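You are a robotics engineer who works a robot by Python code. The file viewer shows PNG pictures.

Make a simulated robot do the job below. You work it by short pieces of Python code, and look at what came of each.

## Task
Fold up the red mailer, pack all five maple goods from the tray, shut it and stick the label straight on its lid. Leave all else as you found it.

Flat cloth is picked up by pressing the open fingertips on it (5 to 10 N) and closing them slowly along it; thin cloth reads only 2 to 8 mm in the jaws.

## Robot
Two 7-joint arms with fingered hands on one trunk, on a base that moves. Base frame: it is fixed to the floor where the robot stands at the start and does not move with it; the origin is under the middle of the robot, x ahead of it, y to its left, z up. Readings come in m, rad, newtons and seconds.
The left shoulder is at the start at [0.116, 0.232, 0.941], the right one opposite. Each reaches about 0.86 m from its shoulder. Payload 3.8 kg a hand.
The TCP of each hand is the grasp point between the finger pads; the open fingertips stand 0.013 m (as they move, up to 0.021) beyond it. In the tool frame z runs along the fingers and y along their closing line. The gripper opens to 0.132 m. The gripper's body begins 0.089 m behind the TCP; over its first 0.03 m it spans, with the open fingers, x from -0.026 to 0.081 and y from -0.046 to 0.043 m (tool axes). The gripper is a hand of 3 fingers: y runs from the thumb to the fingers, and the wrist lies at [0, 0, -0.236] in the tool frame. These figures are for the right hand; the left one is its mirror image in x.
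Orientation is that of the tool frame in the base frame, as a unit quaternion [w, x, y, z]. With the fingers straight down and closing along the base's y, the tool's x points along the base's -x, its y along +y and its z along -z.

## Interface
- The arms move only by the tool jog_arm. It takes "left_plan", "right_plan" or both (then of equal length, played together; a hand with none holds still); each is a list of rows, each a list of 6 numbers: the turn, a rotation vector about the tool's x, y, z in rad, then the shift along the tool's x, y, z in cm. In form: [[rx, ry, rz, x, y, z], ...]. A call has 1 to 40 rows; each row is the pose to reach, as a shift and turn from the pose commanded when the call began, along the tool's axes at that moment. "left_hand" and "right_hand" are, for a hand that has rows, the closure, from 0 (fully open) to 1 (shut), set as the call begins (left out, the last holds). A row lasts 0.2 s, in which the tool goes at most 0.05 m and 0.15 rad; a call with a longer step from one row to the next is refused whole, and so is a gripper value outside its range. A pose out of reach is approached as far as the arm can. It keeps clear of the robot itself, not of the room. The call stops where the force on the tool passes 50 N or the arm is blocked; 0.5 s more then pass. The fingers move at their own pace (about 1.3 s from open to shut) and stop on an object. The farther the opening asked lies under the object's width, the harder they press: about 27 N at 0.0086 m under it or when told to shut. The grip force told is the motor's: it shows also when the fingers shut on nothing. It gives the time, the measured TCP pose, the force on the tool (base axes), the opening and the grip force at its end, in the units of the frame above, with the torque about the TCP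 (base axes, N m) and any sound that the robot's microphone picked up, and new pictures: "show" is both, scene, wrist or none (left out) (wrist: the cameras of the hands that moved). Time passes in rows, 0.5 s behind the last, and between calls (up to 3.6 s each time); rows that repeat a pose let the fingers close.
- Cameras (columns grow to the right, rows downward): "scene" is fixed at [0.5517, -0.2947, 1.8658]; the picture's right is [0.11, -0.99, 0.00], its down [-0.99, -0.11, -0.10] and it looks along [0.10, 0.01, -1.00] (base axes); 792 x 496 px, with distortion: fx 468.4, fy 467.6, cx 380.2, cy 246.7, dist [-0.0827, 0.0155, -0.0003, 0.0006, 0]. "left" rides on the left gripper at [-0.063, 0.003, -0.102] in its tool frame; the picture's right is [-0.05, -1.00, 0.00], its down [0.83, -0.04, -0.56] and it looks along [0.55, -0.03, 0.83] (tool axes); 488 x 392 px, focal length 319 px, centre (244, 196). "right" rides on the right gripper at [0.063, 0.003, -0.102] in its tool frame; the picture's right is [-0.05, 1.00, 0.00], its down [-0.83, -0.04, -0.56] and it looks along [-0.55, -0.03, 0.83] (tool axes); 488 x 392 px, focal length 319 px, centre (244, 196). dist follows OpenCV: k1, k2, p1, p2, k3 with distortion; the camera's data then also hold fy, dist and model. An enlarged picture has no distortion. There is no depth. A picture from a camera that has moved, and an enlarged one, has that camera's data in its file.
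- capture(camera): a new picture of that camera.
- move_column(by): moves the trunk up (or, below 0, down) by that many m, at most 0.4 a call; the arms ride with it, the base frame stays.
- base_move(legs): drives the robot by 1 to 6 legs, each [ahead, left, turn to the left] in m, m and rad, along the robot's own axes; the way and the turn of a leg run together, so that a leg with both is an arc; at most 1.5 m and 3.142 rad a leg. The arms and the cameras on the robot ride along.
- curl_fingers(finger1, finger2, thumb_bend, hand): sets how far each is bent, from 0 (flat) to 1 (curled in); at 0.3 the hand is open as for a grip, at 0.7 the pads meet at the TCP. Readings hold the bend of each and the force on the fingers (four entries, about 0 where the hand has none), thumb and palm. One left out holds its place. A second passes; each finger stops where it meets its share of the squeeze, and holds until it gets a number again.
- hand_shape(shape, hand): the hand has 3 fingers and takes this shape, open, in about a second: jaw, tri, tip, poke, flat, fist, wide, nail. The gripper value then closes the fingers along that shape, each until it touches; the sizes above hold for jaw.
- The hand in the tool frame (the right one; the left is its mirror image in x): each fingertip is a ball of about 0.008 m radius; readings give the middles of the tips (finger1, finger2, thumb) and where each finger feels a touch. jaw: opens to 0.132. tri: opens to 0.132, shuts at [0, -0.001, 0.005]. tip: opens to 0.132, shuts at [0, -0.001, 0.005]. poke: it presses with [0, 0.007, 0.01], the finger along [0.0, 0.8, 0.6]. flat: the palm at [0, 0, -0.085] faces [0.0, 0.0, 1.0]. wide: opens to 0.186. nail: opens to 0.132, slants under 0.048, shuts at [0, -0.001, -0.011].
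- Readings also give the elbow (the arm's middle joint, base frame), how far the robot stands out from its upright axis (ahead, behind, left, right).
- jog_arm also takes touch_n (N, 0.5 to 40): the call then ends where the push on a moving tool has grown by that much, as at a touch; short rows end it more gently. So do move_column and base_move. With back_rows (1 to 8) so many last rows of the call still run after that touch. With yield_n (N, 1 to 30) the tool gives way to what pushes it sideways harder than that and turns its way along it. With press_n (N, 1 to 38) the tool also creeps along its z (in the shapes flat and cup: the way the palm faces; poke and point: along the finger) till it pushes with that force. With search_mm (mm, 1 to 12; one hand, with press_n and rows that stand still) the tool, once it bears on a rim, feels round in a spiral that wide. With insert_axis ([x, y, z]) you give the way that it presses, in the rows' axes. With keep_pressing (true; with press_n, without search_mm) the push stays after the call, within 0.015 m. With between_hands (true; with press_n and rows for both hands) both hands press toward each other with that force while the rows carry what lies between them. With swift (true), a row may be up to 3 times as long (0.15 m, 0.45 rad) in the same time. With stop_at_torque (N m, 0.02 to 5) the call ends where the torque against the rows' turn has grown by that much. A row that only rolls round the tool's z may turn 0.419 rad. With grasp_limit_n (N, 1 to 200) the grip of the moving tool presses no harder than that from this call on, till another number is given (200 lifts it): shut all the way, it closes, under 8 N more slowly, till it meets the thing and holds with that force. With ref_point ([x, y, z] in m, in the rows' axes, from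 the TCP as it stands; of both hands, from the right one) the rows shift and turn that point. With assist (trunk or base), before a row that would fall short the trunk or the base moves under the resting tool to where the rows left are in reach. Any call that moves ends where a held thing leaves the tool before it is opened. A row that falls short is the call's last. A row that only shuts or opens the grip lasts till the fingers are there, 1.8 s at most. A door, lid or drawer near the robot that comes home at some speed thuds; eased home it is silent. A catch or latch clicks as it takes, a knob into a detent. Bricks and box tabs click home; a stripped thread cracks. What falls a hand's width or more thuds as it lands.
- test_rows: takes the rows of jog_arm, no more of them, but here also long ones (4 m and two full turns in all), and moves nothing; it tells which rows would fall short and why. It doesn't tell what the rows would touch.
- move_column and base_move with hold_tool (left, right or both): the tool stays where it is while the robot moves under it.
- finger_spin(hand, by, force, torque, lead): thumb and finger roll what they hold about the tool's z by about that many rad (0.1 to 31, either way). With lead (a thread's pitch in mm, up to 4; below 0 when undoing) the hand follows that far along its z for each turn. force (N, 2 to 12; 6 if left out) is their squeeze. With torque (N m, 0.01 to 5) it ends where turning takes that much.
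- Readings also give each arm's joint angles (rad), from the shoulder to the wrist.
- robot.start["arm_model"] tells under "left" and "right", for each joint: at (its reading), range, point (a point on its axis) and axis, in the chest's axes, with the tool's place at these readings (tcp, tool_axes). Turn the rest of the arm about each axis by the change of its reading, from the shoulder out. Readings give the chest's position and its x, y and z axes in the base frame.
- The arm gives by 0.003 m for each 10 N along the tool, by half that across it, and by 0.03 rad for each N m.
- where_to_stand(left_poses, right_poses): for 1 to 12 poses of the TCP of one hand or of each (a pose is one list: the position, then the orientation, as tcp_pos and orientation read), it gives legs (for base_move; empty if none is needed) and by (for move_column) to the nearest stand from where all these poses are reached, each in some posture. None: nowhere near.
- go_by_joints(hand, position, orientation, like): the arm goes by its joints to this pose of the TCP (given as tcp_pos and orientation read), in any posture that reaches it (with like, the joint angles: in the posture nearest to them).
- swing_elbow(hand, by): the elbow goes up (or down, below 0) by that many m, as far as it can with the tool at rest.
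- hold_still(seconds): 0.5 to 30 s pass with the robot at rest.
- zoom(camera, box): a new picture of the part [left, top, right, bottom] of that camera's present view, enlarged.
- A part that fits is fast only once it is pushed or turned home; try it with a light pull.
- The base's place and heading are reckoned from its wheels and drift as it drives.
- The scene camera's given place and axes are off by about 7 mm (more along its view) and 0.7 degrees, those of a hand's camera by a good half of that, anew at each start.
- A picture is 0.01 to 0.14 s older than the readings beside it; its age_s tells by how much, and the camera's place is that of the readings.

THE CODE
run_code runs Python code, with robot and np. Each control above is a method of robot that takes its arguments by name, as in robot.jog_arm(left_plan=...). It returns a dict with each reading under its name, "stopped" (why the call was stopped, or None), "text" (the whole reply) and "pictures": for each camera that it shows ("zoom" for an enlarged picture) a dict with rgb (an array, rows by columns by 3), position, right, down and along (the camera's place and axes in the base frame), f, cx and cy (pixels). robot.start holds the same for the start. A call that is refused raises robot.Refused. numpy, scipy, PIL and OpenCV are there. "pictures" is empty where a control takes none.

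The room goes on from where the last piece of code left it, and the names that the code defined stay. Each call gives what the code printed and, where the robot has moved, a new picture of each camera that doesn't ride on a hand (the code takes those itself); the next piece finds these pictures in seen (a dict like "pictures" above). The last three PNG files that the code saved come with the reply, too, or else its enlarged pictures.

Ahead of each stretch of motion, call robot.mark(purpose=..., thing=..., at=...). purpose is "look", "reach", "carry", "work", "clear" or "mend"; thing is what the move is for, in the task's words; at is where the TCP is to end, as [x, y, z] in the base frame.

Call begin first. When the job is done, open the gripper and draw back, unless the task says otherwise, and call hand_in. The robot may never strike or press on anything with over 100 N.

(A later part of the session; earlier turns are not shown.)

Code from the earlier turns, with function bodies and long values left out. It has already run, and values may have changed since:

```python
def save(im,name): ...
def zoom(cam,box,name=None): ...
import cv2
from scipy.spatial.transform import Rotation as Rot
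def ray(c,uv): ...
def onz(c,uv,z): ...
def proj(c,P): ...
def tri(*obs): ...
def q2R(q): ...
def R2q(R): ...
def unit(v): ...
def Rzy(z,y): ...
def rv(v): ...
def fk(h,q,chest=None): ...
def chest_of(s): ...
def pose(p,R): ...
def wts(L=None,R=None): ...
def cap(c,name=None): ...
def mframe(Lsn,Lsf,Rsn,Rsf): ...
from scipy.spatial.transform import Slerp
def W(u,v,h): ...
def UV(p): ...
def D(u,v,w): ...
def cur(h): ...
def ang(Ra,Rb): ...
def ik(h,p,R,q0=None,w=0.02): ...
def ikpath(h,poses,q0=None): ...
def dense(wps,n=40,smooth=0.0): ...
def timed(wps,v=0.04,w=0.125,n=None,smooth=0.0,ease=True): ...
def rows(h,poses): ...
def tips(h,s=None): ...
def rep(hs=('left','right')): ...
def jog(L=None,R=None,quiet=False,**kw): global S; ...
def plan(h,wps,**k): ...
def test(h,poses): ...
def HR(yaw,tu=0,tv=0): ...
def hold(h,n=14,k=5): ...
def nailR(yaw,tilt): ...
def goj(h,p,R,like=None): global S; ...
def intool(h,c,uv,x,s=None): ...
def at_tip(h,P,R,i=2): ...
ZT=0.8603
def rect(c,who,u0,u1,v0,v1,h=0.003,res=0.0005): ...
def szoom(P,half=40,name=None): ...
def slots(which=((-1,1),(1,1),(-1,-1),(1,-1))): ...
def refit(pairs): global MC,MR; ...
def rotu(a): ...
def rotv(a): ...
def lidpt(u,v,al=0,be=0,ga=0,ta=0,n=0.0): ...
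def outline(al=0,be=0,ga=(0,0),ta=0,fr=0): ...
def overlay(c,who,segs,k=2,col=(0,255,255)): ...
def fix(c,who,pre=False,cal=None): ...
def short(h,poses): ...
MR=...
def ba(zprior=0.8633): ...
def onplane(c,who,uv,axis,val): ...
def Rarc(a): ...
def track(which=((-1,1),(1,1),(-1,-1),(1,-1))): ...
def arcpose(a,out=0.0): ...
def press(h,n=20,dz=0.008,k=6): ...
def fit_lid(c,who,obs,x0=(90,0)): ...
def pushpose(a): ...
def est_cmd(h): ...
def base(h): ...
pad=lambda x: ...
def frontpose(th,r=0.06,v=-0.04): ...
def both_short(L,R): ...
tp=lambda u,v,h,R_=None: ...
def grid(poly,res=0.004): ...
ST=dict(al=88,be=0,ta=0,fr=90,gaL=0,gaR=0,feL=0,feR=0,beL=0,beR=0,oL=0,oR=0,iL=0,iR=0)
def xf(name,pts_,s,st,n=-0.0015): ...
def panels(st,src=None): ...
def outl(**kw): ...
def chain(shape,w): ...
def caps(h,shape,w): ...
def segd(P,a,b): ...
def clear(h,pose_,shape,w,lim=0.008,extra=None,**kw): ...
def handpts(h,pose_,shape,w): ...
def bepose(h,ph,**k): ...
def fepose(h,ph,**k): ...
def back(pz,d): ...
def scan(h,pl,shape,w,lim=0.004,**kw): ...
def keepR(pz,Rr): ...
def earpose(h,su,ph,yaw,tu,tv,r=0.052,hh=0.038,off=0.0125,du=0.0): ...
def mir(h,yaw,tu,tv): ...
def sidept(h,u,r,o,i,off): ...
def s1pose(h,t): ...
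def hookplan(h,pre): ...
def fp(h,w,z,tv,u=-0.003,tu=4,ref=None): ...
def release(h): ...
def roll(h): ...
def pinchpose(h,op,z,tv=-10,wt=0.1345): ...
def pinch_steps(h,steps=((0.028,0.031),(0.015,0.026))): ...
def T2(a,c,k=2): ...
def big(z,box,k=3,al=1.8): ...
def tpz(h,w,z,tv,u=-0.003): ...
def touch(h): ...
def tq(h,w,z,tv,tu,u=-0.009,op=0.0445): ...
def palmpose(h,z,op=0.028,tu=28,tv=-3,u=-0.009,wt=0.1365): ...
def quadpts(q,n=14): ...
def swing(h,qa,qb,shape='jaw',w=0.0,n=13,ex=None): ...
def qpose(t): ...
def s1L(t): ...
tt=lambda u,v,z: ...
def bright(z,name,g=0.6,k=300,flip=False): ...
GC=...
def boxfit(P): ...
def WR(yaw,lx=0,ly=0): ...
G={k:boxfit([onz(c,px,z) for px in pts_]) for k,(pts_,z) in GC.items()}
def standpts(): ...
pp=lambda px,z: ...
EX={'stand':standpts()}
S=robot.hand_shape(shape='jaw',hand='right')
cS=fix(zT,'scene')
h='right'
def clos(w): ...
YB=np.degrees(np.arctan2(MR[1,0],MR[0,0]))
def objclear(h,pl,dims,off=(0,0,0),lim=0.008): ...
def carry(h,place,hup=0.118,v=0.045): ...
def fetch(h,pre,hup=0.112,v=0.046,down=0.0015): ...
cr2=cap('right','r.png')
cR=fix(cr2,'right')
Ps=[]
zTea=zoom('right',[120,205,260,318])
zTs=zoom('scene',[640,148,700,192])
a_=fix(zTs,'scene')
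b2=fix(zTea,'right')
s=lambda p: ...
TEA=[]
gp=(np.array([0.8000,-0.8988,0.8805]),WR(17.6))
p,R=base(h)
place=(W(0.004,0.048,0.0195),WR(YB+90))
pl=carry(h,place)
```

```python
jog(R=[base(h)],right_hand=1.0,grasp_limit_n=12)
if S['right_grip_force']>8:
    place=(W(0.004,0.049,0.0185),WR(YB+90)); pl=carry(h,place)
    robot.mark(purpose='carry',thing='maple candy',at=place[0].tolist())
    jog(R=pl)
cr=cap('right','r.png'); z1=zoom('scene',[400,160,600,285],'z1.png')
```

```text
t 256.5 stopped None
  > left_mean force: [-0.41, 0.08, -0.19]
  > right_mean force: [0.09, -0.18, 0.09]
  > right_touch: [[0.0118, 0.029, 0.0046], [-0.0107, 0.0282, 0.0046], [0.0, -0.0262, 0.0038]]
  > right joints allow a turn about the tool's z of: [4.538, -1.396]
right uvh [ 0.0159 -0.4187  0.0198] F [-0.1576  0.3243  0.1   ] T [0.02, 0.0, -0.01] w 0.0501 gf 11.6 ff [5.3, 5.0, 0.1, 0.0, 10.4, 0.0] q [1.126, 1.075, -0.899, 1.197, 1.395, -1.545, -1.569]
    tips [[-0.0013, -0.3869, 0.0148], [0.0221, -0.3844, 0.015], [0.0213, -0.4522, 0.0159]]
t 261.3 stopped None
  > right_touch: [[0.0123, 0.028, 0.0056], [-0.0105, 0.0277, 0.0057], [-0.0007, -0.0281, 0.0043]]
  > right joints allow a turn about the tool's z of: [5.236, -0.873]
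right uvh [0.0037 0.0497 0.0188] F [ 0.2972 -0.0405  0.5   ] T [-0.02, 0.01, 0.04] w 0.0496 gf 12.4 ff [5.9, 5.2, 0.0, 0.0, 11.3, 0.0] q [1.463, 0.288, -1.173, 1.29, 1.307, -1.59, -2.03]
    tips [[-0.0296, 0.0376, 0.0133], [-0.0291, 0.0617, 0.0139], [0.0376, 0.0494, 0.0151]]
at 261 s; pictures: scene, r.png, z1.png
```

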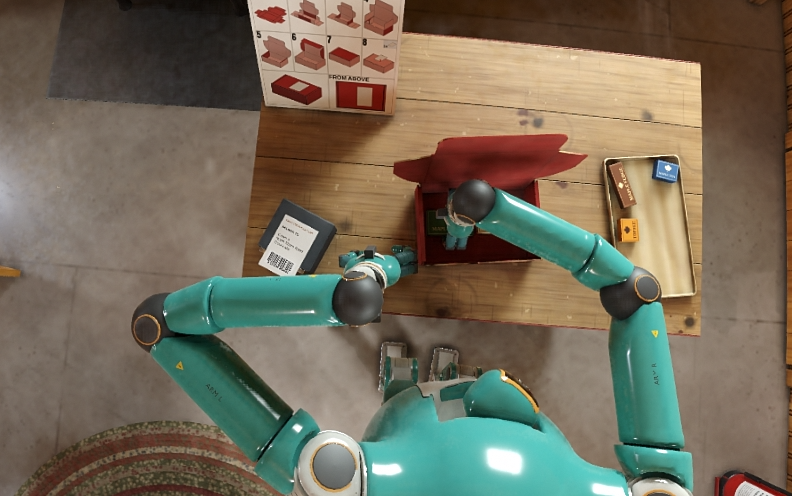

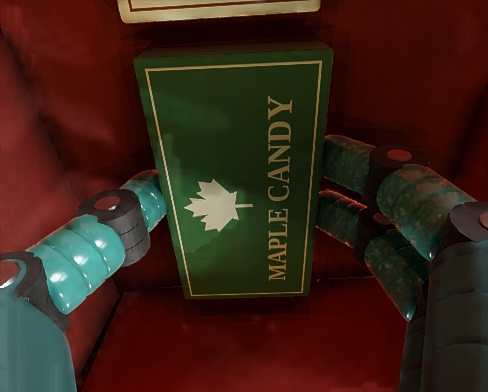

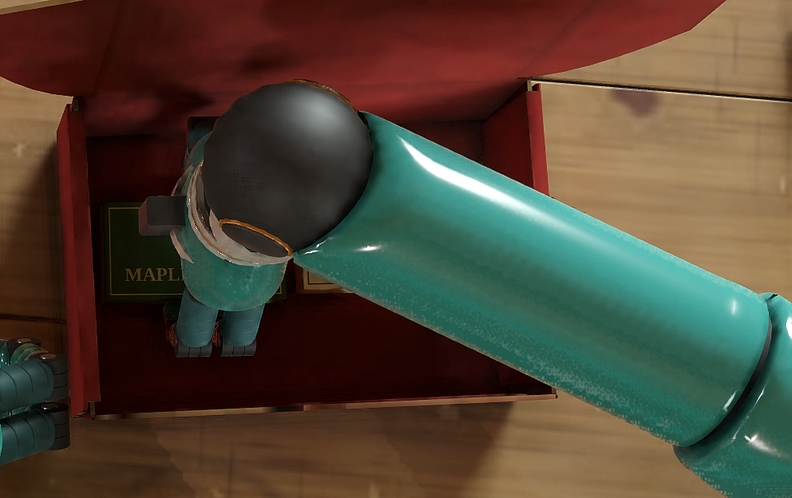

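```python
g=G['fudge']; ax=np.array([np.cos(np.radians(24.2)),np.sin(np.radians(24.2)),0]); ay=np.array([-ax[1],ax[0],0])
r1,r2=onz(cS,(251,90),0.872),onz(cS,(273,250),0.872); print(r1,r2)
cf=g['c']*[1,1,0]+[0,-0.001,0]
nr=unit(np.cross([0,0,1],r1-r2))
for s_ in (-0.02,-0.012,0): print(s_,'gap',((r1-(cf+ax*(s_+0.012)+ay*0.0155))*[1,1,0])@nr)
gc=cf-ax*0.014-ay*0.002
pre=(gc+[0,0,0.93],WR(24.2))
pl=fetch(h,pre,down=0.0); print(len(pl),short(h,pl)); scan(h,pl,'jaw',0.067,lim=0.005)
robot.mark(purpose='reach',thing='maple fudge',at=(gc+[0,0,0.881]).tolist())
jog(R=pl,right_hand=clos(0.067))
cr3=cap('right','r.png')
```

```text
[ 0.8715 -0.7742  0.872 ] [ 0.7587 -0.7968  0.872 ]
-0.02 gap 0.01601049121269276
-0.012 gap 0.014229688431758833
0 gap 0.011558484260357955
15 False
t 265.6 stopped None
  > right joints allow a turn about the tool's z of: [4.712, -1.396]
right uvh [ 0.0697 -0.3437  0.0671] F [0.4504 0.3423 0.    ] T [0.04, 0.03, -0.06] w 0.0663 gf 0.1 ff [0.0, 0.1, 0.1, 0.0, 0.0, 0.1] q [1.312, 0.906, -0.932, 1.082, 1.372, -1.644, -1.602]
    tips [[0.0471, -0.3073, 0.0624], [0.0696, -0.3007, 0.0614], [0.0818, -0.3839, 0.0622]]
at 266 s; pictures: scene, r.png
```

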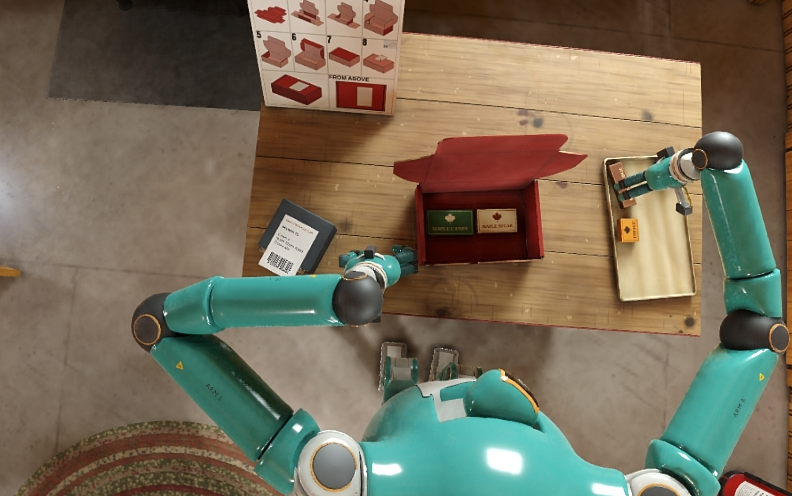

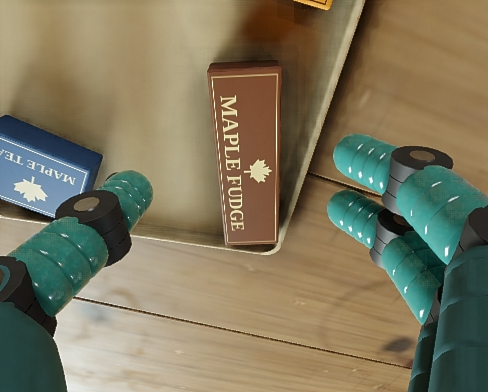

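```python
cR=fix(cr3,'right'); Ps=[]
for a,b_ in zip(GC['fudge'][0],((278,244),(226,246),(207,69),(281,65))):
    P,e=tri((cS,a),(cR,b_)); Ps.append(P); print(P.round(4),e)
f1=boxfit(Ps); f2=boxfit([onz(cR,px,0.882) for px in ((278,244),(226,246),(207,69),(281,65))]); print(f1,f2)
print('rim',onz(cR,(290,200),0.872),onz(cR,(320,110),0.872))
a=f2['a']; ax=np.array([np.cos(np.radians(a)),np.sin(np.radians(a)),0]); ay=np.array([-ax[1],ax[0],0])
cf=(0.35*f1['c']+0.65*f2['c'])*[1,1,0]; OFFF=0.018
gc=cf-ax*OFFF-ay*0.0015
gp=(gc+[0,0,0.8870],WR(a)); print(gp[0])
pl=plan(h,[(gc+[0,0,0.905],WR(a)),gp],v=0.016); jog(R=pl,right_hand=clos(0.041)); print(S['right_tcp_pos'])
cr=cap('right','r.png')
```

```text
[ 0.8912 -0.7722  0.8814] [0.0016, 0.0016]
[ 0.9051 -0.8001  0.8801] [0.0016, 0.0016]
[ 0.8131 -0.841   0.8813] [0.0017, 0.0017]
[ 0.7999 -0.8128  0.8823] [0.0016, 0.0016]
{'c': array([ 0.8524, -0.8065,  0.8813]), 'L': np.float64(0.1003189621838959), 'Wd': np.float64(0.03119226891912622), 'a': np.float64(24.40927541575986)} {'c': array([ 0.85  , -0.8066,  0.882 ]), 'L': np.float64(0.09921012003127026), 'Wd': np.float64(0.030730681183588942), 'a': np.float64(24.412468279666527)}
rim [ 0.8638 -0.7753  0.872 ] [ 0.8114 -0.7851  0.872 ]
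[ 0.8351 -0.8154  0.887 ]
t 266.9 stopped None
  > right joints allow a turn about the tool's z of: [4.712, -1.396]
right uvh [ 0.0619 -0.3408  0.0256] F [ 0.2972 -0.0405 -0.2   ] T [0.0, -0.04, 0.0] w 0.0395 gf 0.1 ff [0.0, 0.3, 0.1, 0.1, 0.0, 0.0] q [1.246, 0.887, -0.941, 1.1, 1.342, -1.581, -1.588]
    tips [[0.0422, -0.3177, 0.0207], [0.0654, -0.31, 0.0194], [0.0701, -0.3681, 0.0213]]
[0.8341, -0.8157, 0.8859]
at 267 s; pictures: scene, r.png
```

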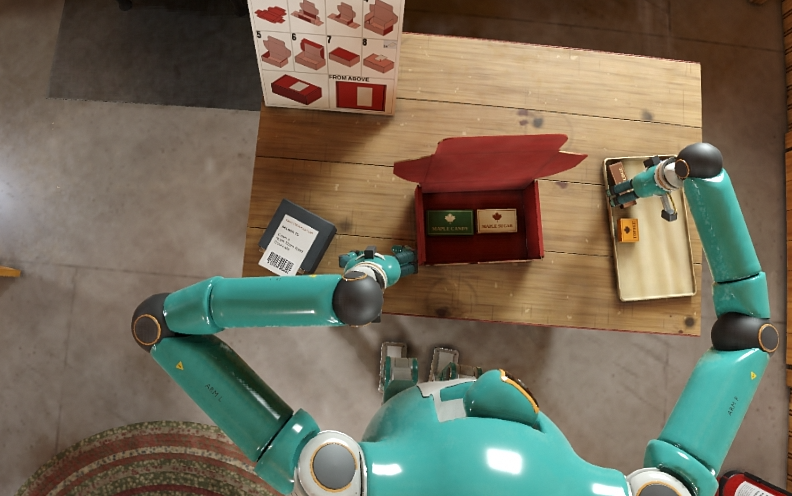

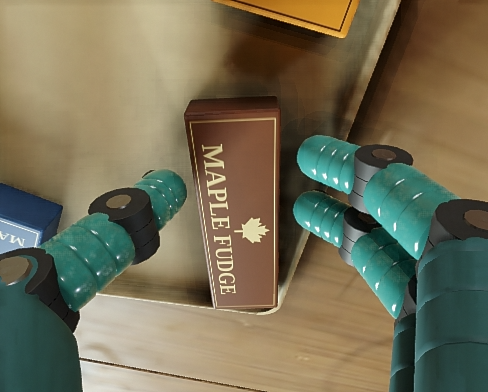

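```python
p,R=base(h); t=(p-ay*0.0022-[0,0,0.0048],R)
jog(R=[(p-ay*0.002-[0,0,0.002],R),t],right_hand=clos(0.0375))
jog(R=[t],right_hand=1.0,grasp_limit_n=12)
if S['right_grip_force']<8: jog(R=[t],right_hand=1.0)
cr=cap('right','r.png')
```

```text
t 267.8 stopped None
  > right_touch: [-, [-0.0157, 0.0324, 0.0098], -]
  > right joints allow a turn about the tool's z of: [4.712, -1.396]
right uvh [ 0.0633 -0.3433  0.0223] F [ 0.6575 -1.0989  2.    ] T [0.08, -0.01, 0.0] w 0.0366 gf 0.1 ff [0.0, 1.5, 0.0, 0.0, 0.0, 0.0] q [1.239, 0.887, -0.941, 1.091, 1.339, -1.571, -1.597]
    tips [[0.0445, -0.3218, 0.0178], [0.0681, -0.3158, 0.0165], [0.0712, -0.3705, 0.0193]]
t 268.7 stopped None
  > left_mean force: [0.02, 0.08, -0.16]
  > right_mean force: [0.17, -0.2, 0.5]
  > right_touch: [[0.0117, 0.0158, 0.0048], [-0.0117, 0.0163, 0.0059], [0.0002, -0.0161, 0.0035]]
  > right joints allow a turn about the tool's z of: [4.712, -1.396]
right uvh [ 0.0624 -0.3418  0.0211] F [-0.0991  0.0135  0.    ] T [0.01, 0.0, 0.02] w 0.029 gf 11.6 ff [3.3, 4.5, 0.1, 0.0, 7.8, 0.0] q [1.239, 0.887, -0.941, 1.091, 1.339, -1.571, -1.595]
    tips [[0.0442, -0.3239, 0.016], [0.0669, -0.3175, 0.0159], [0.0687, -0.3634, 0.0172]]
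at 269 s; pictures: scene, r.png
```

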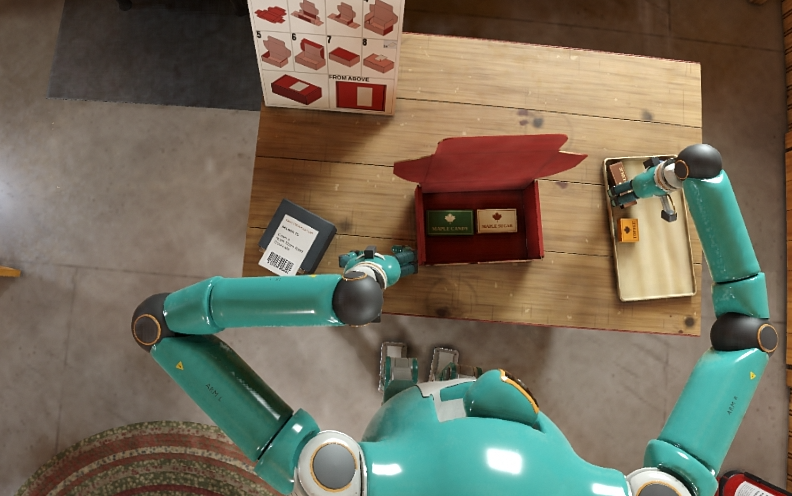

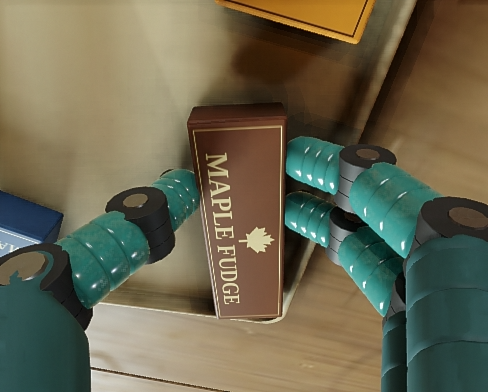

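```python
place=(W(0.004,-0.066,0.038),WR(YB+90)); pl=carry(h,place); print(len(pl),short(h,pl)); scan(h,pl,'jaw',0.03,lim=0.006); objclear(h,pl,(0.1,0.031,0.02),(-0.018,0,0.006))
robot.mark(purpose='carry',thing='maple fudge',at=place[0].tolist())
jog(R=pl)
cr=cap('right','r.png'); z1=zoom('scene',[400,160,600,285],'z1.png')
```

```text
18 False
t 272.6 stopped None
  > right_touch: [[0.0128, 0.0159, 0.0049], [-0.0116, 0.0166, 0.0049], [-0.0001, -0.0159, 0.004]]
  > right joints allow a turn about the tool's z of: [5.236, -0.873]
right uvh [ 0.0031 -0.0648  0.039 ] F [ 0.7116 -0.7026  0.5   ] T [-0.02, 0.01, 0.0] w 0.029 gf 11.7 ff [4.9, 5.4, 0.0, 0.0, 10.4, 0.1] q [1.375, 0.583, -1.091, 1.52, 1.339, -1.648, -2.121]
    tips [[-0.0194, -0.077, 0.0339], [-0.0189, -0.0534, 0.0339], [0.0256, -0.0649, 0.0351]]
at 273 s; pictures: scene, r.png, z1.png
```

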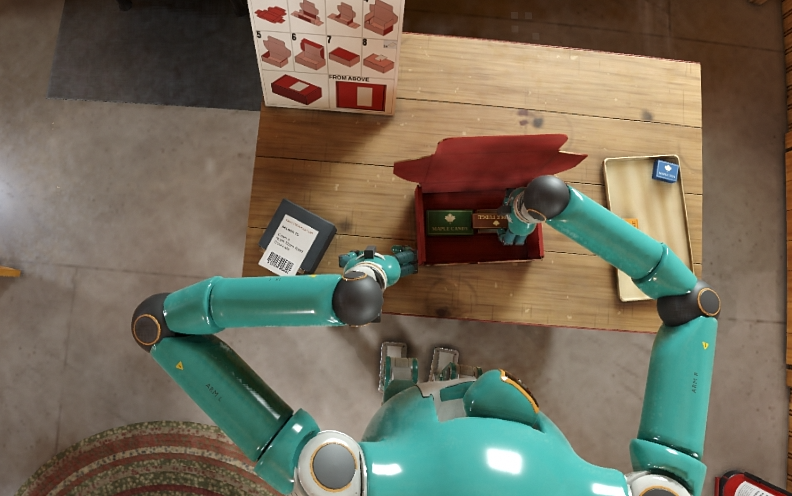

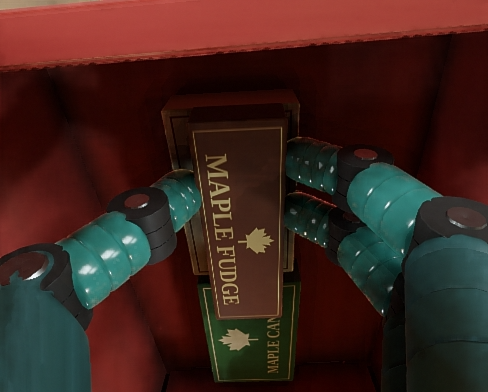

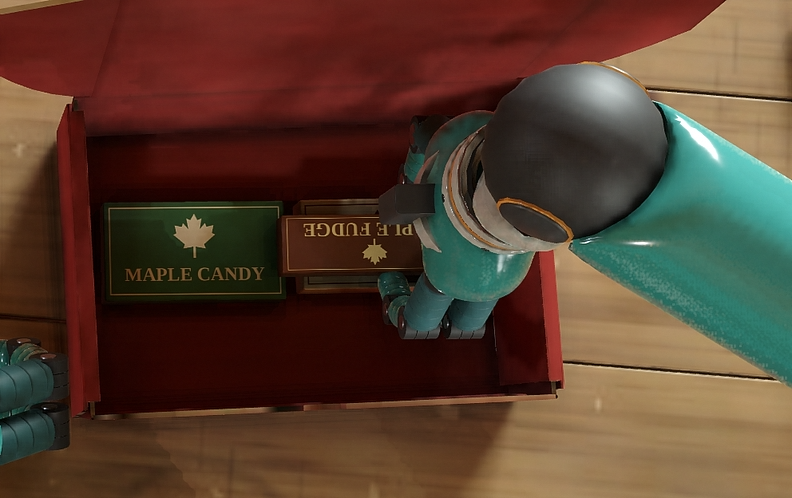

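```python
g=G['toffee']; pre=(np.array([0.754,-0.830,0.93]),WR(97.8))
pl=fetch(h,pre,down=0.0); print(len(pl),short(h,pl)); scan(h,pl,'jaw',0.066,lim=0.005)
robot.mark(purpose='reach',thing='maple toffee',at=[0.754,-0.830,0.881])
jog(R=pl,right_hand=clos(0.066))
cr4=cap('right','r.png')
```

```text
10 False
t 276.2 stopped None
  > right joints allow a turn about the tool's z of: [5.76, -0.349]
right uvh [-0.0199 -0.3425  0.069 ] F [-1.1169 -0.0495  0.8   ] T [-0.01, -0.02, 0.01] w 0.0645 gf 0.1 ff [0.1, 0.0, 0.0, 0.0, 0.0, 0.0] q [1.168, 1.178, -0.916, 1.581, 1.477, -1.614, -2.656]
    tips [[-0.0605, -0.3545, 0.0636], [-0.0604, -0.3311, 0.0639], [0.0223, -0.3422, 0.0651]]
at 276 s; pictures: scene, r.png
```

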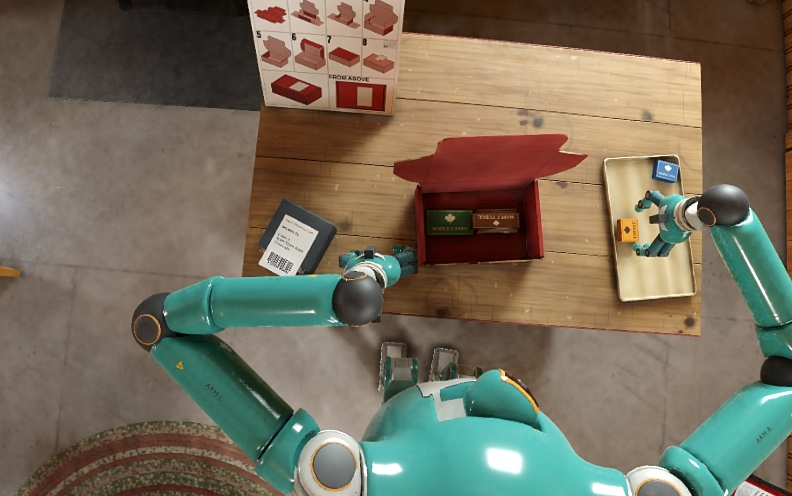

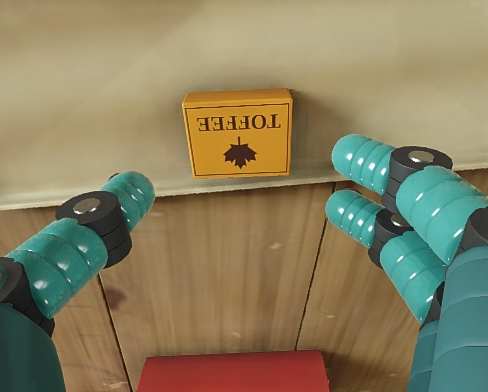

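```python
cR=fix(cr4,'right'); f2=boxfit([onz(cR,px,0.882) for px in ((193,177),(182,103),(293,98),(289,175))]); print(f2)
c=(0.65*f2['c']+0.35*G['toffee']['c'])*[1,1,0]+[0,-0.001,0.8815]; gp=(c,WR(f2['a']+90)); print(c)
assert abs(f2['a']-7.8)<3 and np.linalg.norm(c[:2]-[0.754,-0.83])<0.005
jog(R=plan(h,[gp],v=0.02))
if not S['stopped'] and abs(S['right_ft_force'][2])<3:
    jog(R=[base(h)],right_hand=1.0,grasp_limit_n=12)
    if S['right_grip_force']<8: jog(R=[base(h)],right_hand=1.0)
    hg=UV(cur(h)[0])[2]
    if S['right_grip_force']>8 and 0.04<S['right_grip_width']<0.055:
        place=(W(0.004,0.073,hg-0.0045+0.0215),WR(YB+90)); pl=carry(h,place); print(len(pl),short(h,pl)); scan(h,pl,'jaw',0.05,lim=0.005)
        robot.mark(purpose='carry',thing='maple toffee',at=place[0].tolist())
        jog(R=pl)
cr=cap('right','r.png'); z1=zoom('scene',[400,160,600,285],'z1.png')
```

```text
{'c': array([ 0.7539, -0.8318,  0.882 ]), 'L': np.float64(0.04932993458891366), 'Wd': np.float64(0.03874900178042676), 'a': np.float64(6.685898020259054)}
[ 0.7542 -0.8313  0.8815]
t 277.5 stopped None
  > right joints allow a turn about the tool's z of: [5.76, -0.349]
right uvh [-0.0189 -0.345   0.0203] F [-0.2972  0.0405 -0.9   ] T [-0.01, -0.01, 0.03] w 0.0645 gf 0.1 ff [0.1, 0.0, 0.1, 0.1, 0.0, 0.0] q [1.098, 1.136, -0.942, 1.546, 1.417, -1.534, -2.656]
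    tips [[-0.0597, -0.3562, 0.015], [-0.0592, -0.3328, 0.0153], [0.0233, -0.3455, 0.0163]]
t 279.1 stopped None
  > left_mean force: [0.01, 0.11, 0.19]
  > right_mean force: [-0.15, -0.09, -0.07]
  > right_touch: [[0.0114, 0.0251, 0.0049], [-0.012, 0.0253, 0.0046], [-0.0002, -0.0249, 0.0044]]
  > right joints allow a turn about the tool's z of: [5.76, -0.349]
right uvh [-0.019  -0.345   0.0204] F [-0.2162  0.635   0.2   ] T [-0.02, -0.02, 0.06] w 0.0456 gf 12.0 ff [5.7, 5.6, 0.0, 0.1, 10.9, 0.0] q [1.098, 1.136, -0.942, 1.546, 1.417, -1.534, -2.656]
    tips [[-0.0503, -0.3564, 0.0156], [-0.0492, -0.3329, 0.0153], [0.0127, -0.3456, 0.0173]]
17 False
t 282.8 stopped None
  > right_touch: [[0.0108, 0.0248, 0.0044], [-0.0123, 0.025, 0.0053], [0.0005, -0.0252, 0.0039]]
  > right joints allow a turn about the tool's z of: [5.236, -0.873]
right uvh [0.0021 0.074  0.0379] F [ 0.2387  0.2702 -0.4   ] T [0.02, -0.02, -0.03] w 0.0452 gf 11.9 ff [5.4, 5.4, 0.0, 0.0, 10.9, 0.0] q [1.508, 0.23, -1.147, 1.243, 1.318, -1.627, -2.012]
    tips [[-0.029, 0.0622, 0.0331], [-0.0282, 0.0857, 0.0327], [0.0338, 0.074, 0.0349]]
at 283 s; pictures: scene, r.png, z1.png
```

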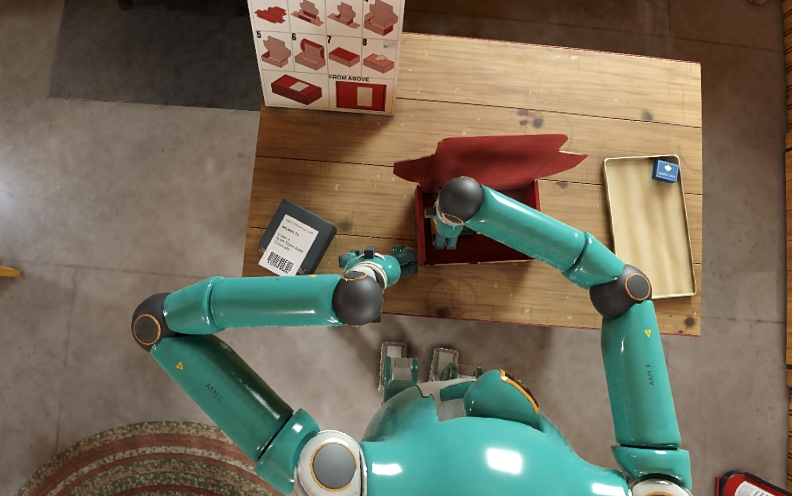

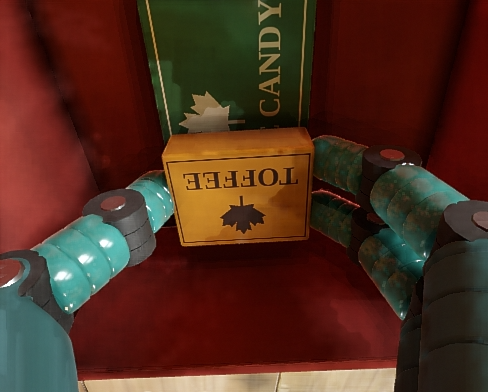

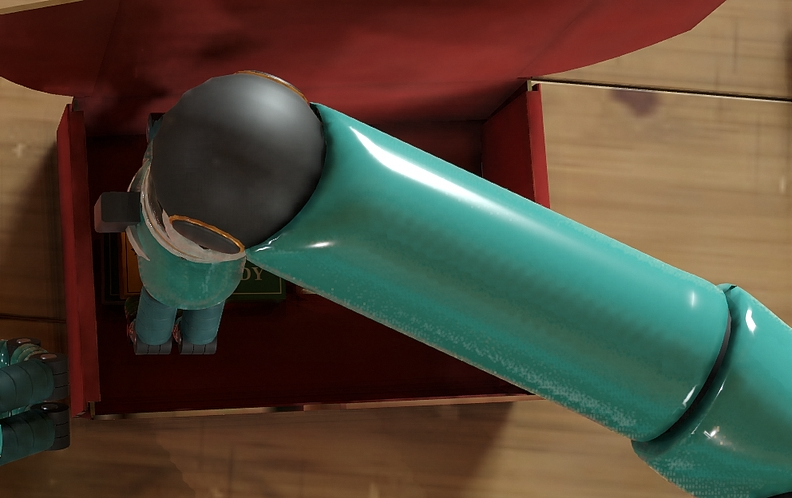

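```python
tf=boxfit(TEA[:4]); ya=tf['a']-90
Rt=rv([0,0,np.radians(ya)])@WR(0,10,0)
ax=np.array([np.cos(np.radians(ya)),np.sin(np.radians(ya)),0]); ay=np.array([-ax[1],ax[0],0])
gc=tf['c']*[1,1,0]-ax*0.005+ay*0.003
pre=(gc+[0,0,0.886]-Rt[:,2]*0.04,Rt)
pl=fetch(h,pre,down=0.0012); print(len(pl),short(h,pl+plan(h,[pre])[-1:]+[(gc+[0,0,0.90],Rt),(gc+[0,0,0.881],Rt)])); scan(h,pl,'jaw',0.062,lim=0.005)
robot.mark(purpose='reach',thing='maple tea',at=(gc+[0,0,0.882]).tolist())
jog(R=pl,right_hand=clos(0.062))
cr5=cap('right','r.png')
```

```text
18 False
t 286.9 stopped None
  > right joints allow a turn about the tool's z of: [4.363, -1.571]
right uvh [ 0.1031 -0.4364  0.0635] F [0.1531 0.3828 0.2   ] T [0.01, -0.01, 0.02] w 0.0613 gf 0.1 ff [0.1, 0.1, 0.0, 0.1, 0.0, 0.1] q [1.288, 0.934, -0.862, 0.873, 1.283, -1.466, -1.328]
    tips [[0.1009, -0.3967, 0.0566], [0.1234, -0.4011, 0.0597], [0.094, -0.4746, 0.059]]
at 287 s; pictures: scene, r.png
```

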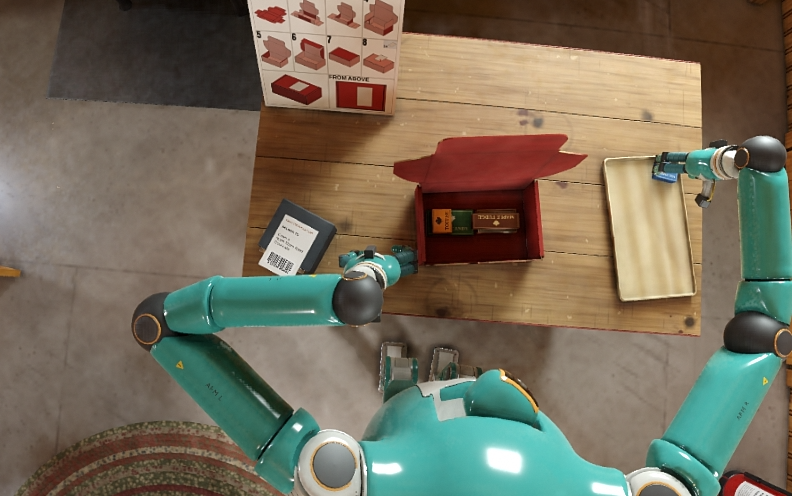

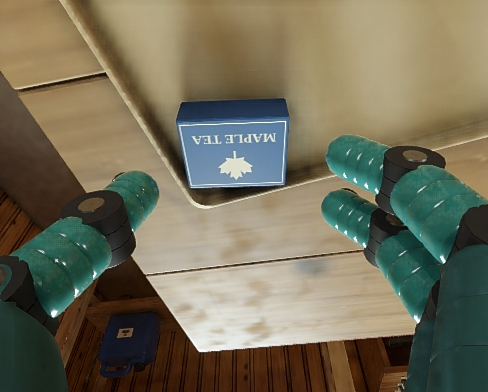

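```python
cR=fix(cr5,'right'); f2=boxfit([onz(cR,px,0.882) for px in ((285,186),(188,189),(177,122),(290,118))]); print(f2,tf['c'])
cf=(0.65*f2['c']+0.35*tf['c'])*[1,1,0]; gc=cf-ax*0.0055+ay*0.0025
gp=(gc+[0,0,0.887],Rt); print(gp[0])
jog(R=plan(h,[gp],v=0.015),right_hand=clos(0.060)); print(S['right_tcp_pos'])
cr=cap('right','r.png')
```

```text
{'c': array([ 0.8984, -0.9062,  0.882 ]), 'L': np.float64(0.049909671013688824), 'Wd': np.float64(0.039427343478795514), 'a': np.float64(83.27603227356049)} [ 0.8984 -0.9079  0.8819]
[ 0.8932 -0.9037  0.887 ]
t 287.9 stopped None
  > right_touch: [-, -, [-0.0032, -0.0421, 0.0126]]
  > right joints allow a turn about the tool's z of: [4.363, -1.571]
right uvh [ 0.1093 -0.4363  0.0249] F [-0.7566  1.1125  1.    ] T [-0.05, 0.01, 0.02] w 0.0597 gf 0.1 ff [0.0, 0.0, 0.0, 0.1, 0.9, 0.0] q [1.258, 0.874, -0.869, 0.791, 1.258, -1.396, -1.354]
    tips [[0.1075, -0.3967, 0.018], [0.1309, -0.4017, 0.0206], [0.1007, -0.4737, 0.021]]
[0.894, -0.9039, 0.8852]
at 288 s; pictures: scene, r.png
```

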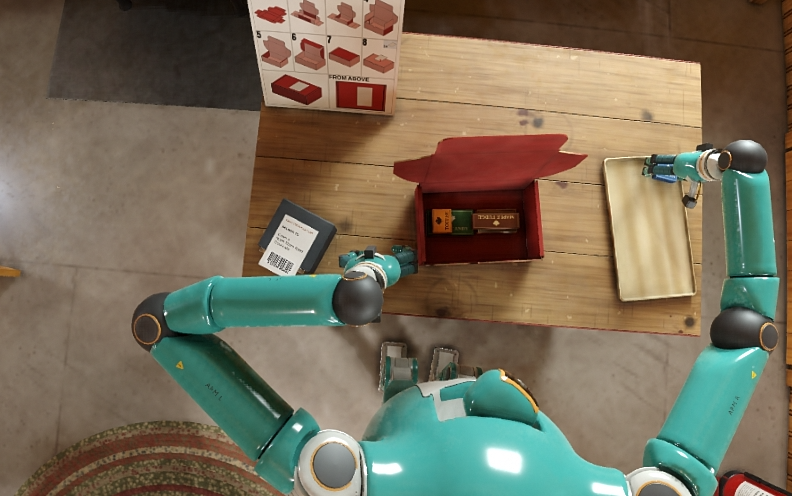

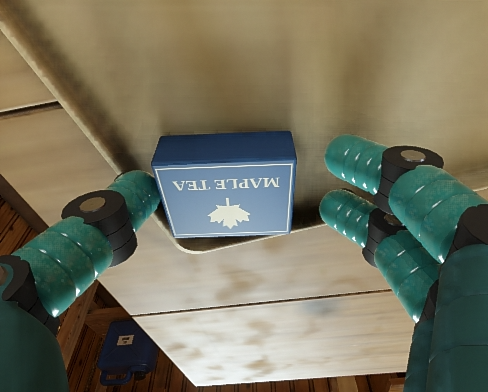

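```python
p,R=base(h); t=(p+ay*0.0055-[0,0,0.0035],R)
jog(R=[(p+ay*0.004-[0,0,0.001],R),t])
jog(R=[t],right_hand=1.0,grasp_limit_n=12)
if S['right_grip_force']<8: jog(R=[t],right_hand=1.0)
cr=cap('right','r.png')
```

```text
t 288.8 stopped None
  > right_touch: [[0.0155, 0.0377, 0.0138], -, -]
  > right joints allow a turn about the tool's z of: [4.363, -1.571]
right uvh [ 0.1095 -0.4298  0.0217] F [-0.653   0.3918  1.7   ] T [0.01, 0.03, 0.02] w 0.0596 gf 0.1 ff [0.7, 0.1, 0.1, 0.1, 0.1, 0.1] q [1.253, 0.869, -0.869, 0.799, 1.253, -1.395, -1.34]
    tips [[0.1076, -0.3901, 0.0148], [0.1311, -0.3952, 0.0174], [0.1009, -0.4672, 0.0178]]
t 289.9 stopped None
  > left_mean force: [-0.11, -0.13, 0.14]
  > right_mean force: [0.13, 0.25, 0.47]
  > right_touch: [[0.012, 0.026, 0.0059], [-0.011, 0.0256, 0.0058], [-0.0003, -0.0246, 0.0038]]
  > right joints allow a turn about the tool's z of: [4.363, -1.571]
right uvh [ 0.1097 -0.4297  0.0217] F [-0.6801  0.1937  0.    ] T [0.05, 0.0, 0.0] w 0.0459 gf 11.6 ff [4.9, 4.8, 0.1, 0.0, 9.3, 0.0] q [1.255, 0.869, -0.869, 0.799, 1.253, -1.395, -1.34]
    tips [[0.1069, -0.3962, 0.0151], [0.13, -0.4027, 0.0189], [0.1034, -0.4605, 0.0181]]
at 290 s; pictures: scene, r.png
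```

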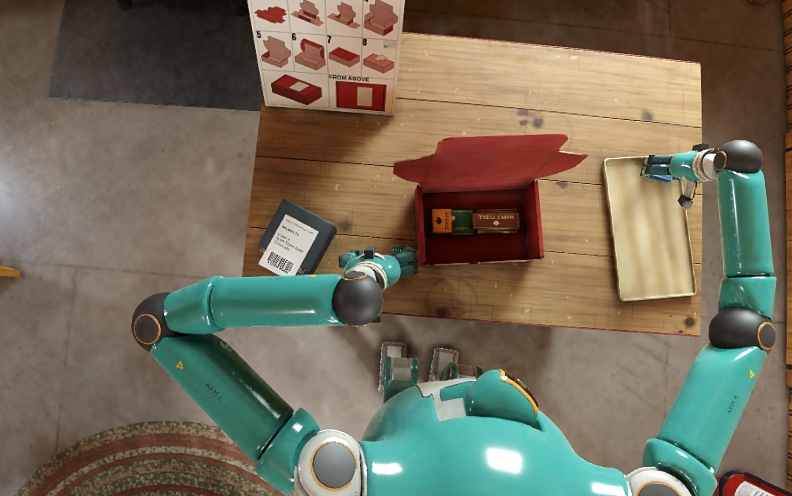

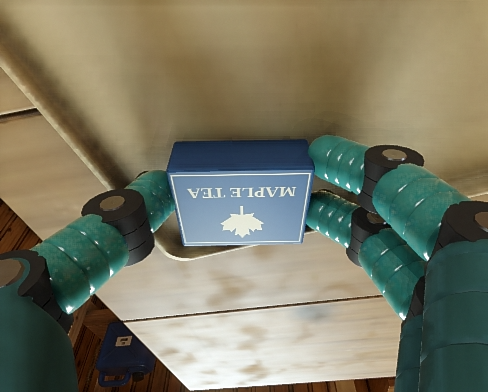

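```python
zb=zoom('scene',[415,185,535,260]); im,us,vs=rect(zb,'scene',-0.05,0.05,-0.11,0.11,h=0.039,res=0.00025); im=np.ascontiguousarray(np.clip((im/255.)**0.7*300,0,255).astype(np.uint8))
for v_ in (0.009,0.048,0.1,-0.1,0): x=int((0.11-v_)/0.00025); cv2.line(im,(x,0),(x,400),(0,255,255),1)
save(im,'z1.png')
cR=fix(cr,'right'); f3=boxfit([onz(cR,px,0.882) for px in ((302,243),(183,246),(167,173),(314,168))]); print(f3,cur(h)[0], cur(h)[1].T@(f3['c']-cur(h)[0]))
```

```text
{'c': array([ 0.8992, -0.8962,  0.882 ]), 'L': np.float64(0.04892191908459011), 'Wd': np.float64(0.03921673611912705), 'a': np.float64(82.68382538743184)} [ 0.8935 -0.8973  0.882 ] [-0.0055  0.0016  0.001 ]
at 290 s; pictures: z1.png
```

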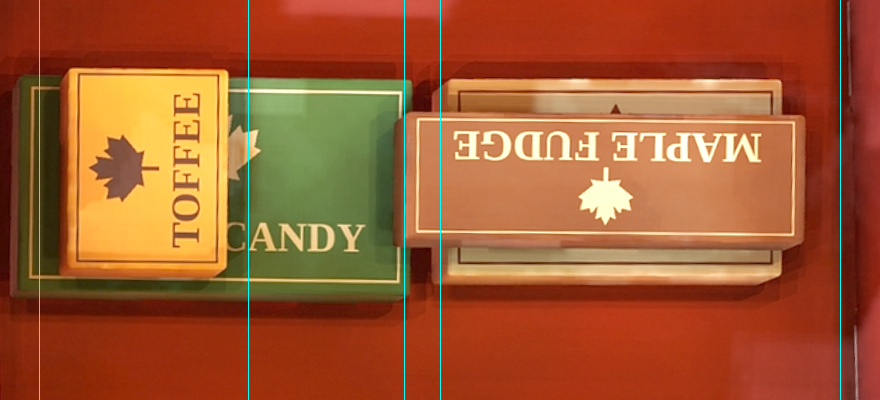

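```python
Rp=rv([0,0,np.radians(YB+90-(f3['a']-90))])@base(h)[1]
place=(W(0.005,0.0243,0.0605),Rp); pl=carry(h,place)[:-1]+[place]; print(len(pl),short(h,pl)); scan(h,pl,'jaw',0.05,lim=0.005)
robot.mark(purpose='carry',thing='maple tea',at=W(0.005,0.0243,0.038).tolist())
jog(R=pl)
cr=cap('right','r.png'); cR=fix(cr,'right')
```

```text
22 False
t 294.6 stopped None
  > right_touch: [[0.0122, 0.0254, 0.0052], [-0.0108, 0.0251, 0.0052], [0.0002, -0.0254, 0.0046]]
  > right joints allow a turn about the tool's z of: [5.236, -0.873]
right uvh [0.0048 0.0247 0.0608] F [ 0.6801 -0.1937 -0.6   ] T [0.01, 0.01, 0.0] w 0.0453 gf 11.6 ff [5.4, 5.6, 0.0, 0.1, 11.0, 0.0] q [1.408, 0.45, -1.033, 1.447, 1.389, -1.571, -2.1]
    tips [[-0.0268, 0.0133, 0.0541], [-0.0254, 0.0363, 0.0581], [0.0361, 0.0267, 0.0572]]
at 295 s; pictures: scene, r.png
```

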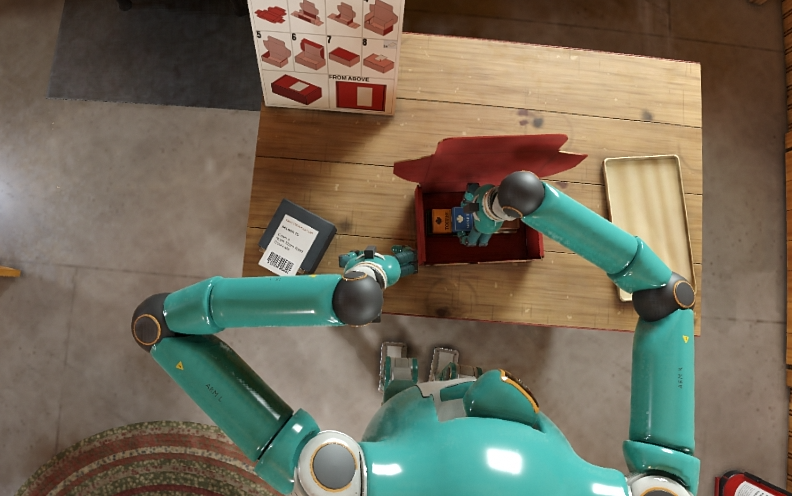

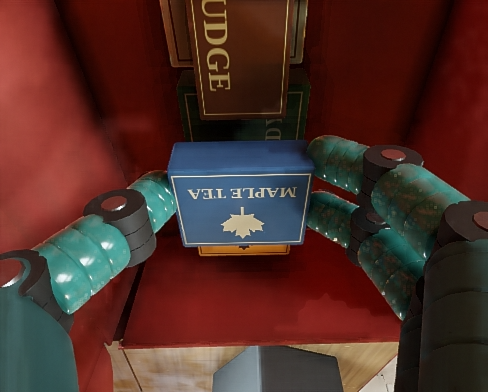

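```python
print('fudge end',UV(onz(cR,(243,119),ZT+0.039)),'tea near edge top',UV(onz(cR,(240,170),ZT+0.061)),'tea far edge',UV(onz(cR,(243,245),ZT+0.061)),'toffee far edge',UV(onz(cR,(243,255),ZT+0.039)))
p,R=base(h)
jog(R=plan(h,[(W(0.005,0.0243,0.0372),R)],v=0.005,ease=False),touch_n=3)
cr=cap('right','r.png'); z1=zoom('scene',[400,160,600,285],'z1.png')
```

```text
fudge end [0.0027 0.0046 0.039 ] tea near edge top [0.004  0.0109 0.061 ] tea far edge [0.0041 0.0511 0.061 ] toffee far edge [0.005  0.0883 0.039 ]
t 296.0 stopped None
  > right_touch: [[0.012, 0.0244, 0.0048], [-0.011, 0.025, 0.0056], [0.0002, -0.0254, 0.0046]]
  > right joints allow a turn about the tool's z of: [5.411, -0.873]
right uvh [0.003  0.0251 0.0373] F [-0.4684  0.2657  1.2   ] T [-0.06, 0.01, 0.0] w 0.0453 gf 12.0 ff [5.5, 5.7, 0.0, 0.0, 10.9, 0.0] q [1.374, 0.438, -1.056, 1.435, 1.358, -1.538, -2.112]
    tips [[-0.0286, 0.0136, 0.0306], [-0.0272, 0.0366, 0.0345], [0.0344, 0.027, 0.0337]]
at 296 s; pictures: scene, r.png, z1.png
```

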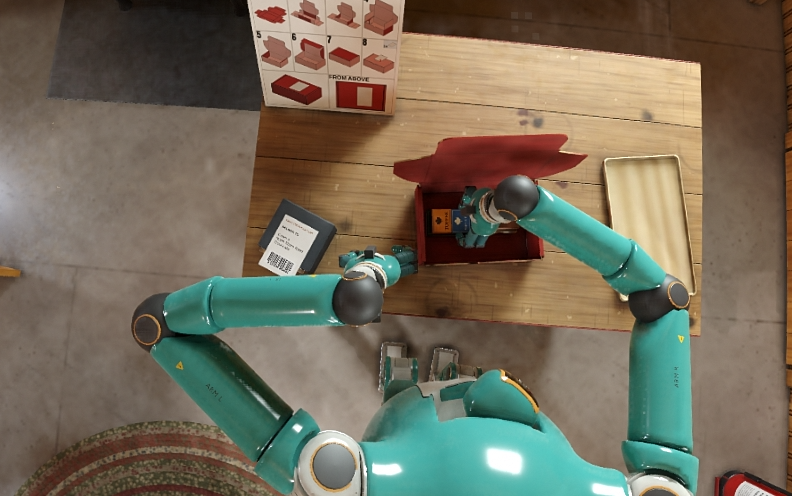

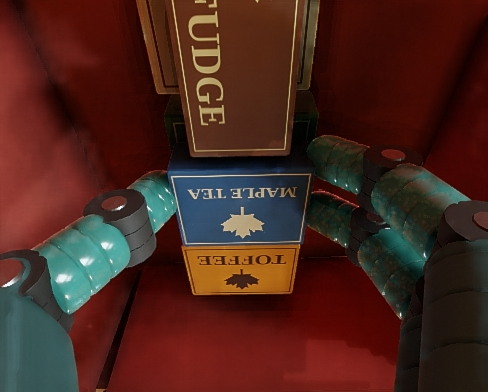

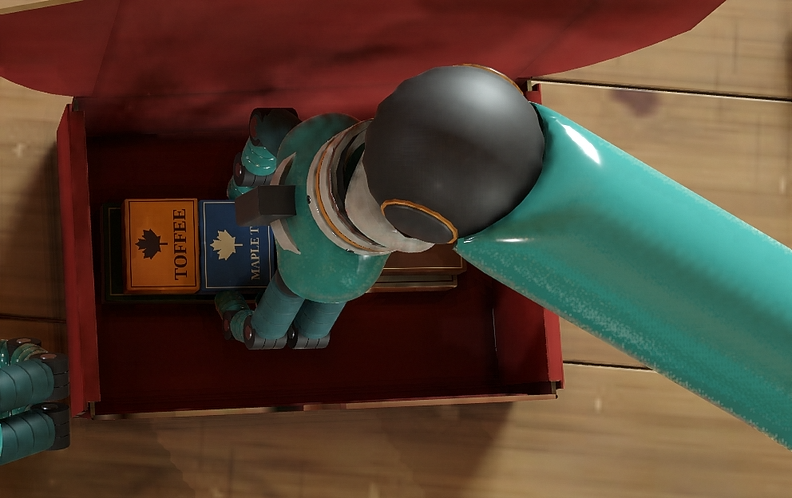

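```python
def lidframe(al,be=0):
    """crease point of the tuck (u,h), and the lid's direction angle from +u"""
    a=np.radians(al); b=np.radians(al+be)
    Hh=np.array([0.0807,0.0015])+0.0723*np.array([np.cos(a),np.sin(a)])
    return Hh,Hh+0.1545*np.array([np.cos(b),np.sin(b)]),al+be
def tuckpose(h,ta,roll=None,r=0.036,w=0.092,pitch=20,al=None,be=0,back_=0.0):
    s=1 if h=='left' else -1; _,C,b=lidframe(ST['al'] if al is None else al,be)
    t=np.radians(b+ta); d=np.array([np.cos(t),0,np.sin(t)]); P=np.array([C[0],s*w,C[1]])+r*d
    t2=np.radians(b+(ta if roll is None else roll)); d2=np.array([np.cos(t2),0,np.sin(t2)]); n2=np.array([np.sin(t2),0,-np.cos(t2)])
    z=np.array([0,-s,0])*np.cos(np.radians(pitch))-d2*np.sin(np.radians(pitch)); Rr=Rzy(MR@z,MR@n2)
    return (W(*P)-Rr[:,2]*(0.004+back_),Rr)
def gbox(u0,u1,v0,v1,h1): return np.array([[u,v,z] for u in np.linspace(u0,u1,8) for v in np.linspace(v0,v1,25) for z in np.linspace(0.004,h1,5)])
GOODS=gbox(-0.024,0.032,-0.095,0.10,0.039)
h='left'
seq=[tuckpose(h,0,back_=0.06),tuckpose(h,0),tuckpose(h,50,55),tuckpose(h,100,111)]
for pz,(q,e,a,el),ta in zip(seq,ikpath(h,seq),(0,0,50,100)): print(UV(pz[0]).round(3),q.round(2),e,a,el.round(2),clear(h,pz,'jaw',0.002,lim=0.015,ta=ta,extra=EX))
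HOLDR=(W(-0.0515,-0.02,0.016),mir('right',0,0,4))
print(clear('right',HOLDR,'jaw',0.0,lim=0.015,extra={'goods':GOODS})); print(ik('right',*HOLDR)[:3])
HOLDR2=(W(-0.05,-0.02,0.016),mir('right',20,0,4)); print(clear('right',HOLDR2,'jaw',0.0,lim=0.015,extra={'goods':GOODS}))
```

```text
[0.101 0.152 0.285] [ 1.02  0.95 -0.27  1.37  2.13 -1.39  0.69] 0.0 0.0 [ 0.52 -0.04  1.1 ] {}
[0.099 0.096 0.265] [ 1.02  0.84 -0.3   1.42  2.03 -1.3   0.74] 0.0 0.0 [ 0.53 -0.07  1.08] {'tuck': (-0.004, 'f2d'), 'lid': (0.0138, 'f2d')}
[0.07  0.096 0.254] [ 0.7   0.81 -0.12  1.87  1.71 -0.97  0.09] 0.0 0.0 [ 0.47 -0.05  1.01] {'tuck': (-0.006, 'f1d')}
[0.059 0.096 0.224] [ 0.46  0.48  0.03  1.88  1.74 -0.9  -1.17] 0.0 0.0 [ 0.41 -0.11  0.92] {'tuck': (-0.0077, 'f1d')}
{'front': (0.0074, 'f1p'), 'floor_f1d': 0.0037, 'goods': (0.0035, 'f2m'), 'floor_f2d': 0.0037, 'floor_thd': 0.0028}
(array([ 1.3354,  0.5834, -1.1586,  1.7209,  1.3347, -1.5509, -0.3526]), 0.0, 0.0)
{'front': (-0.0039, 'f1p'), 'floor_f1d': 0.0033, 'goods': (0.0048, 'thm'), 'floor_f2d': 0.0039, 'floor_thd': 0.0028}
at 296 s; pictures: none, as the robot has not moved
```

```python
PT_=12
seq=[tuckpose('left',0,back_=0.055,pitch=PT_),tuckpose('left',0,pitch=PT_),tuckpose('left',50,55,pitch=PT_),tuckpose('left',100,111,pitch=PT_)]
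for pz,(q,e,a,el),ta in zip(seq,ikpath('left',seq),(0,0,50,100)): print(UV(pz[0]).round(3),q.round(2),e,a,el.round(2),clear('left',pz,'jaw',0.002,lim=0.015,ta=ta,extra=EX))
pL,RL=base('left'); sl=Slerp([0,1],Rot.from_matrix([RL,seq[0][1]]))
LP_=plan('left',[(W(0.0,0.215,0.23),sl(0.5).as_matrix()),(W(0.085,0.20,0.285),sl(0.95).as_matrix()),seq[0]],v=0.04,w=0.135,smooth=0.015)
print(len(LP_),short('left',LP_)); scan('left',LP_,'jaw',0.04,lim=0.015,extra=EX)
p,R=base('right'); HOLDR=(W(-0.0515,-0.03,0.0175),mir('right',0,0,4))
R1=[(p,R),(p+[0,0,0.01],R),(p+[0,0,0.026],R)]
R2=timed([R1[-1],(W(-0.045,-0.025,0.066),Slerp([0,1],Rot.from_matrix([R,HOLDR[1]]))(0.9).as_matrix()),(HOLDR[0]+[0,0,0.035],HOLDR[1]),HOLDR],v=0.022,w=0.14,smooth=0.005)
print(len(R2),both_short(LP_,R1+R2)); scan('right',R2,'jaw',0.0,lim=0.003,extra={'goods':GOODS}); print(S['left_elbow'])
```

```text
[0.1   0.15  0.276] [ 0.92  0.87 -0.17  1.38  2.15 -1.35  0.63] 0.0 0.0 [ 0.51 -0.05  1.06] {}
[0.099 0.096 0.264] [ 0.94  0.77 -0.2   1.42  2.04 -1.28  0.68] 0.0 0.0 [ 0.52 -0.08  1.05] {'tuck': (-0.0039, 'f1d'), 'lid': (0.0134, 'f2d')}
[0.07  0.096 0.253] [ 0.7   0.69 -0.04  1.75  1.82 -1.11 -0.09] 0.0 0.0 [ 0.47 -0.08  0.99] {'tuck': (-0.0063, 'f1d')}
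[0.06  0.096 0.224] [ 0.54  0.46  0.09  1.77  1.81 -1.11 -1.22] 0.0 0.0 [ 0.44 -0.13  0.93] {'tuck': (-0.0079, 'f1d')}
18 False
15 False
[0.4688, 0.0123, 1.1677]
at 296 s; pictures: scene
```

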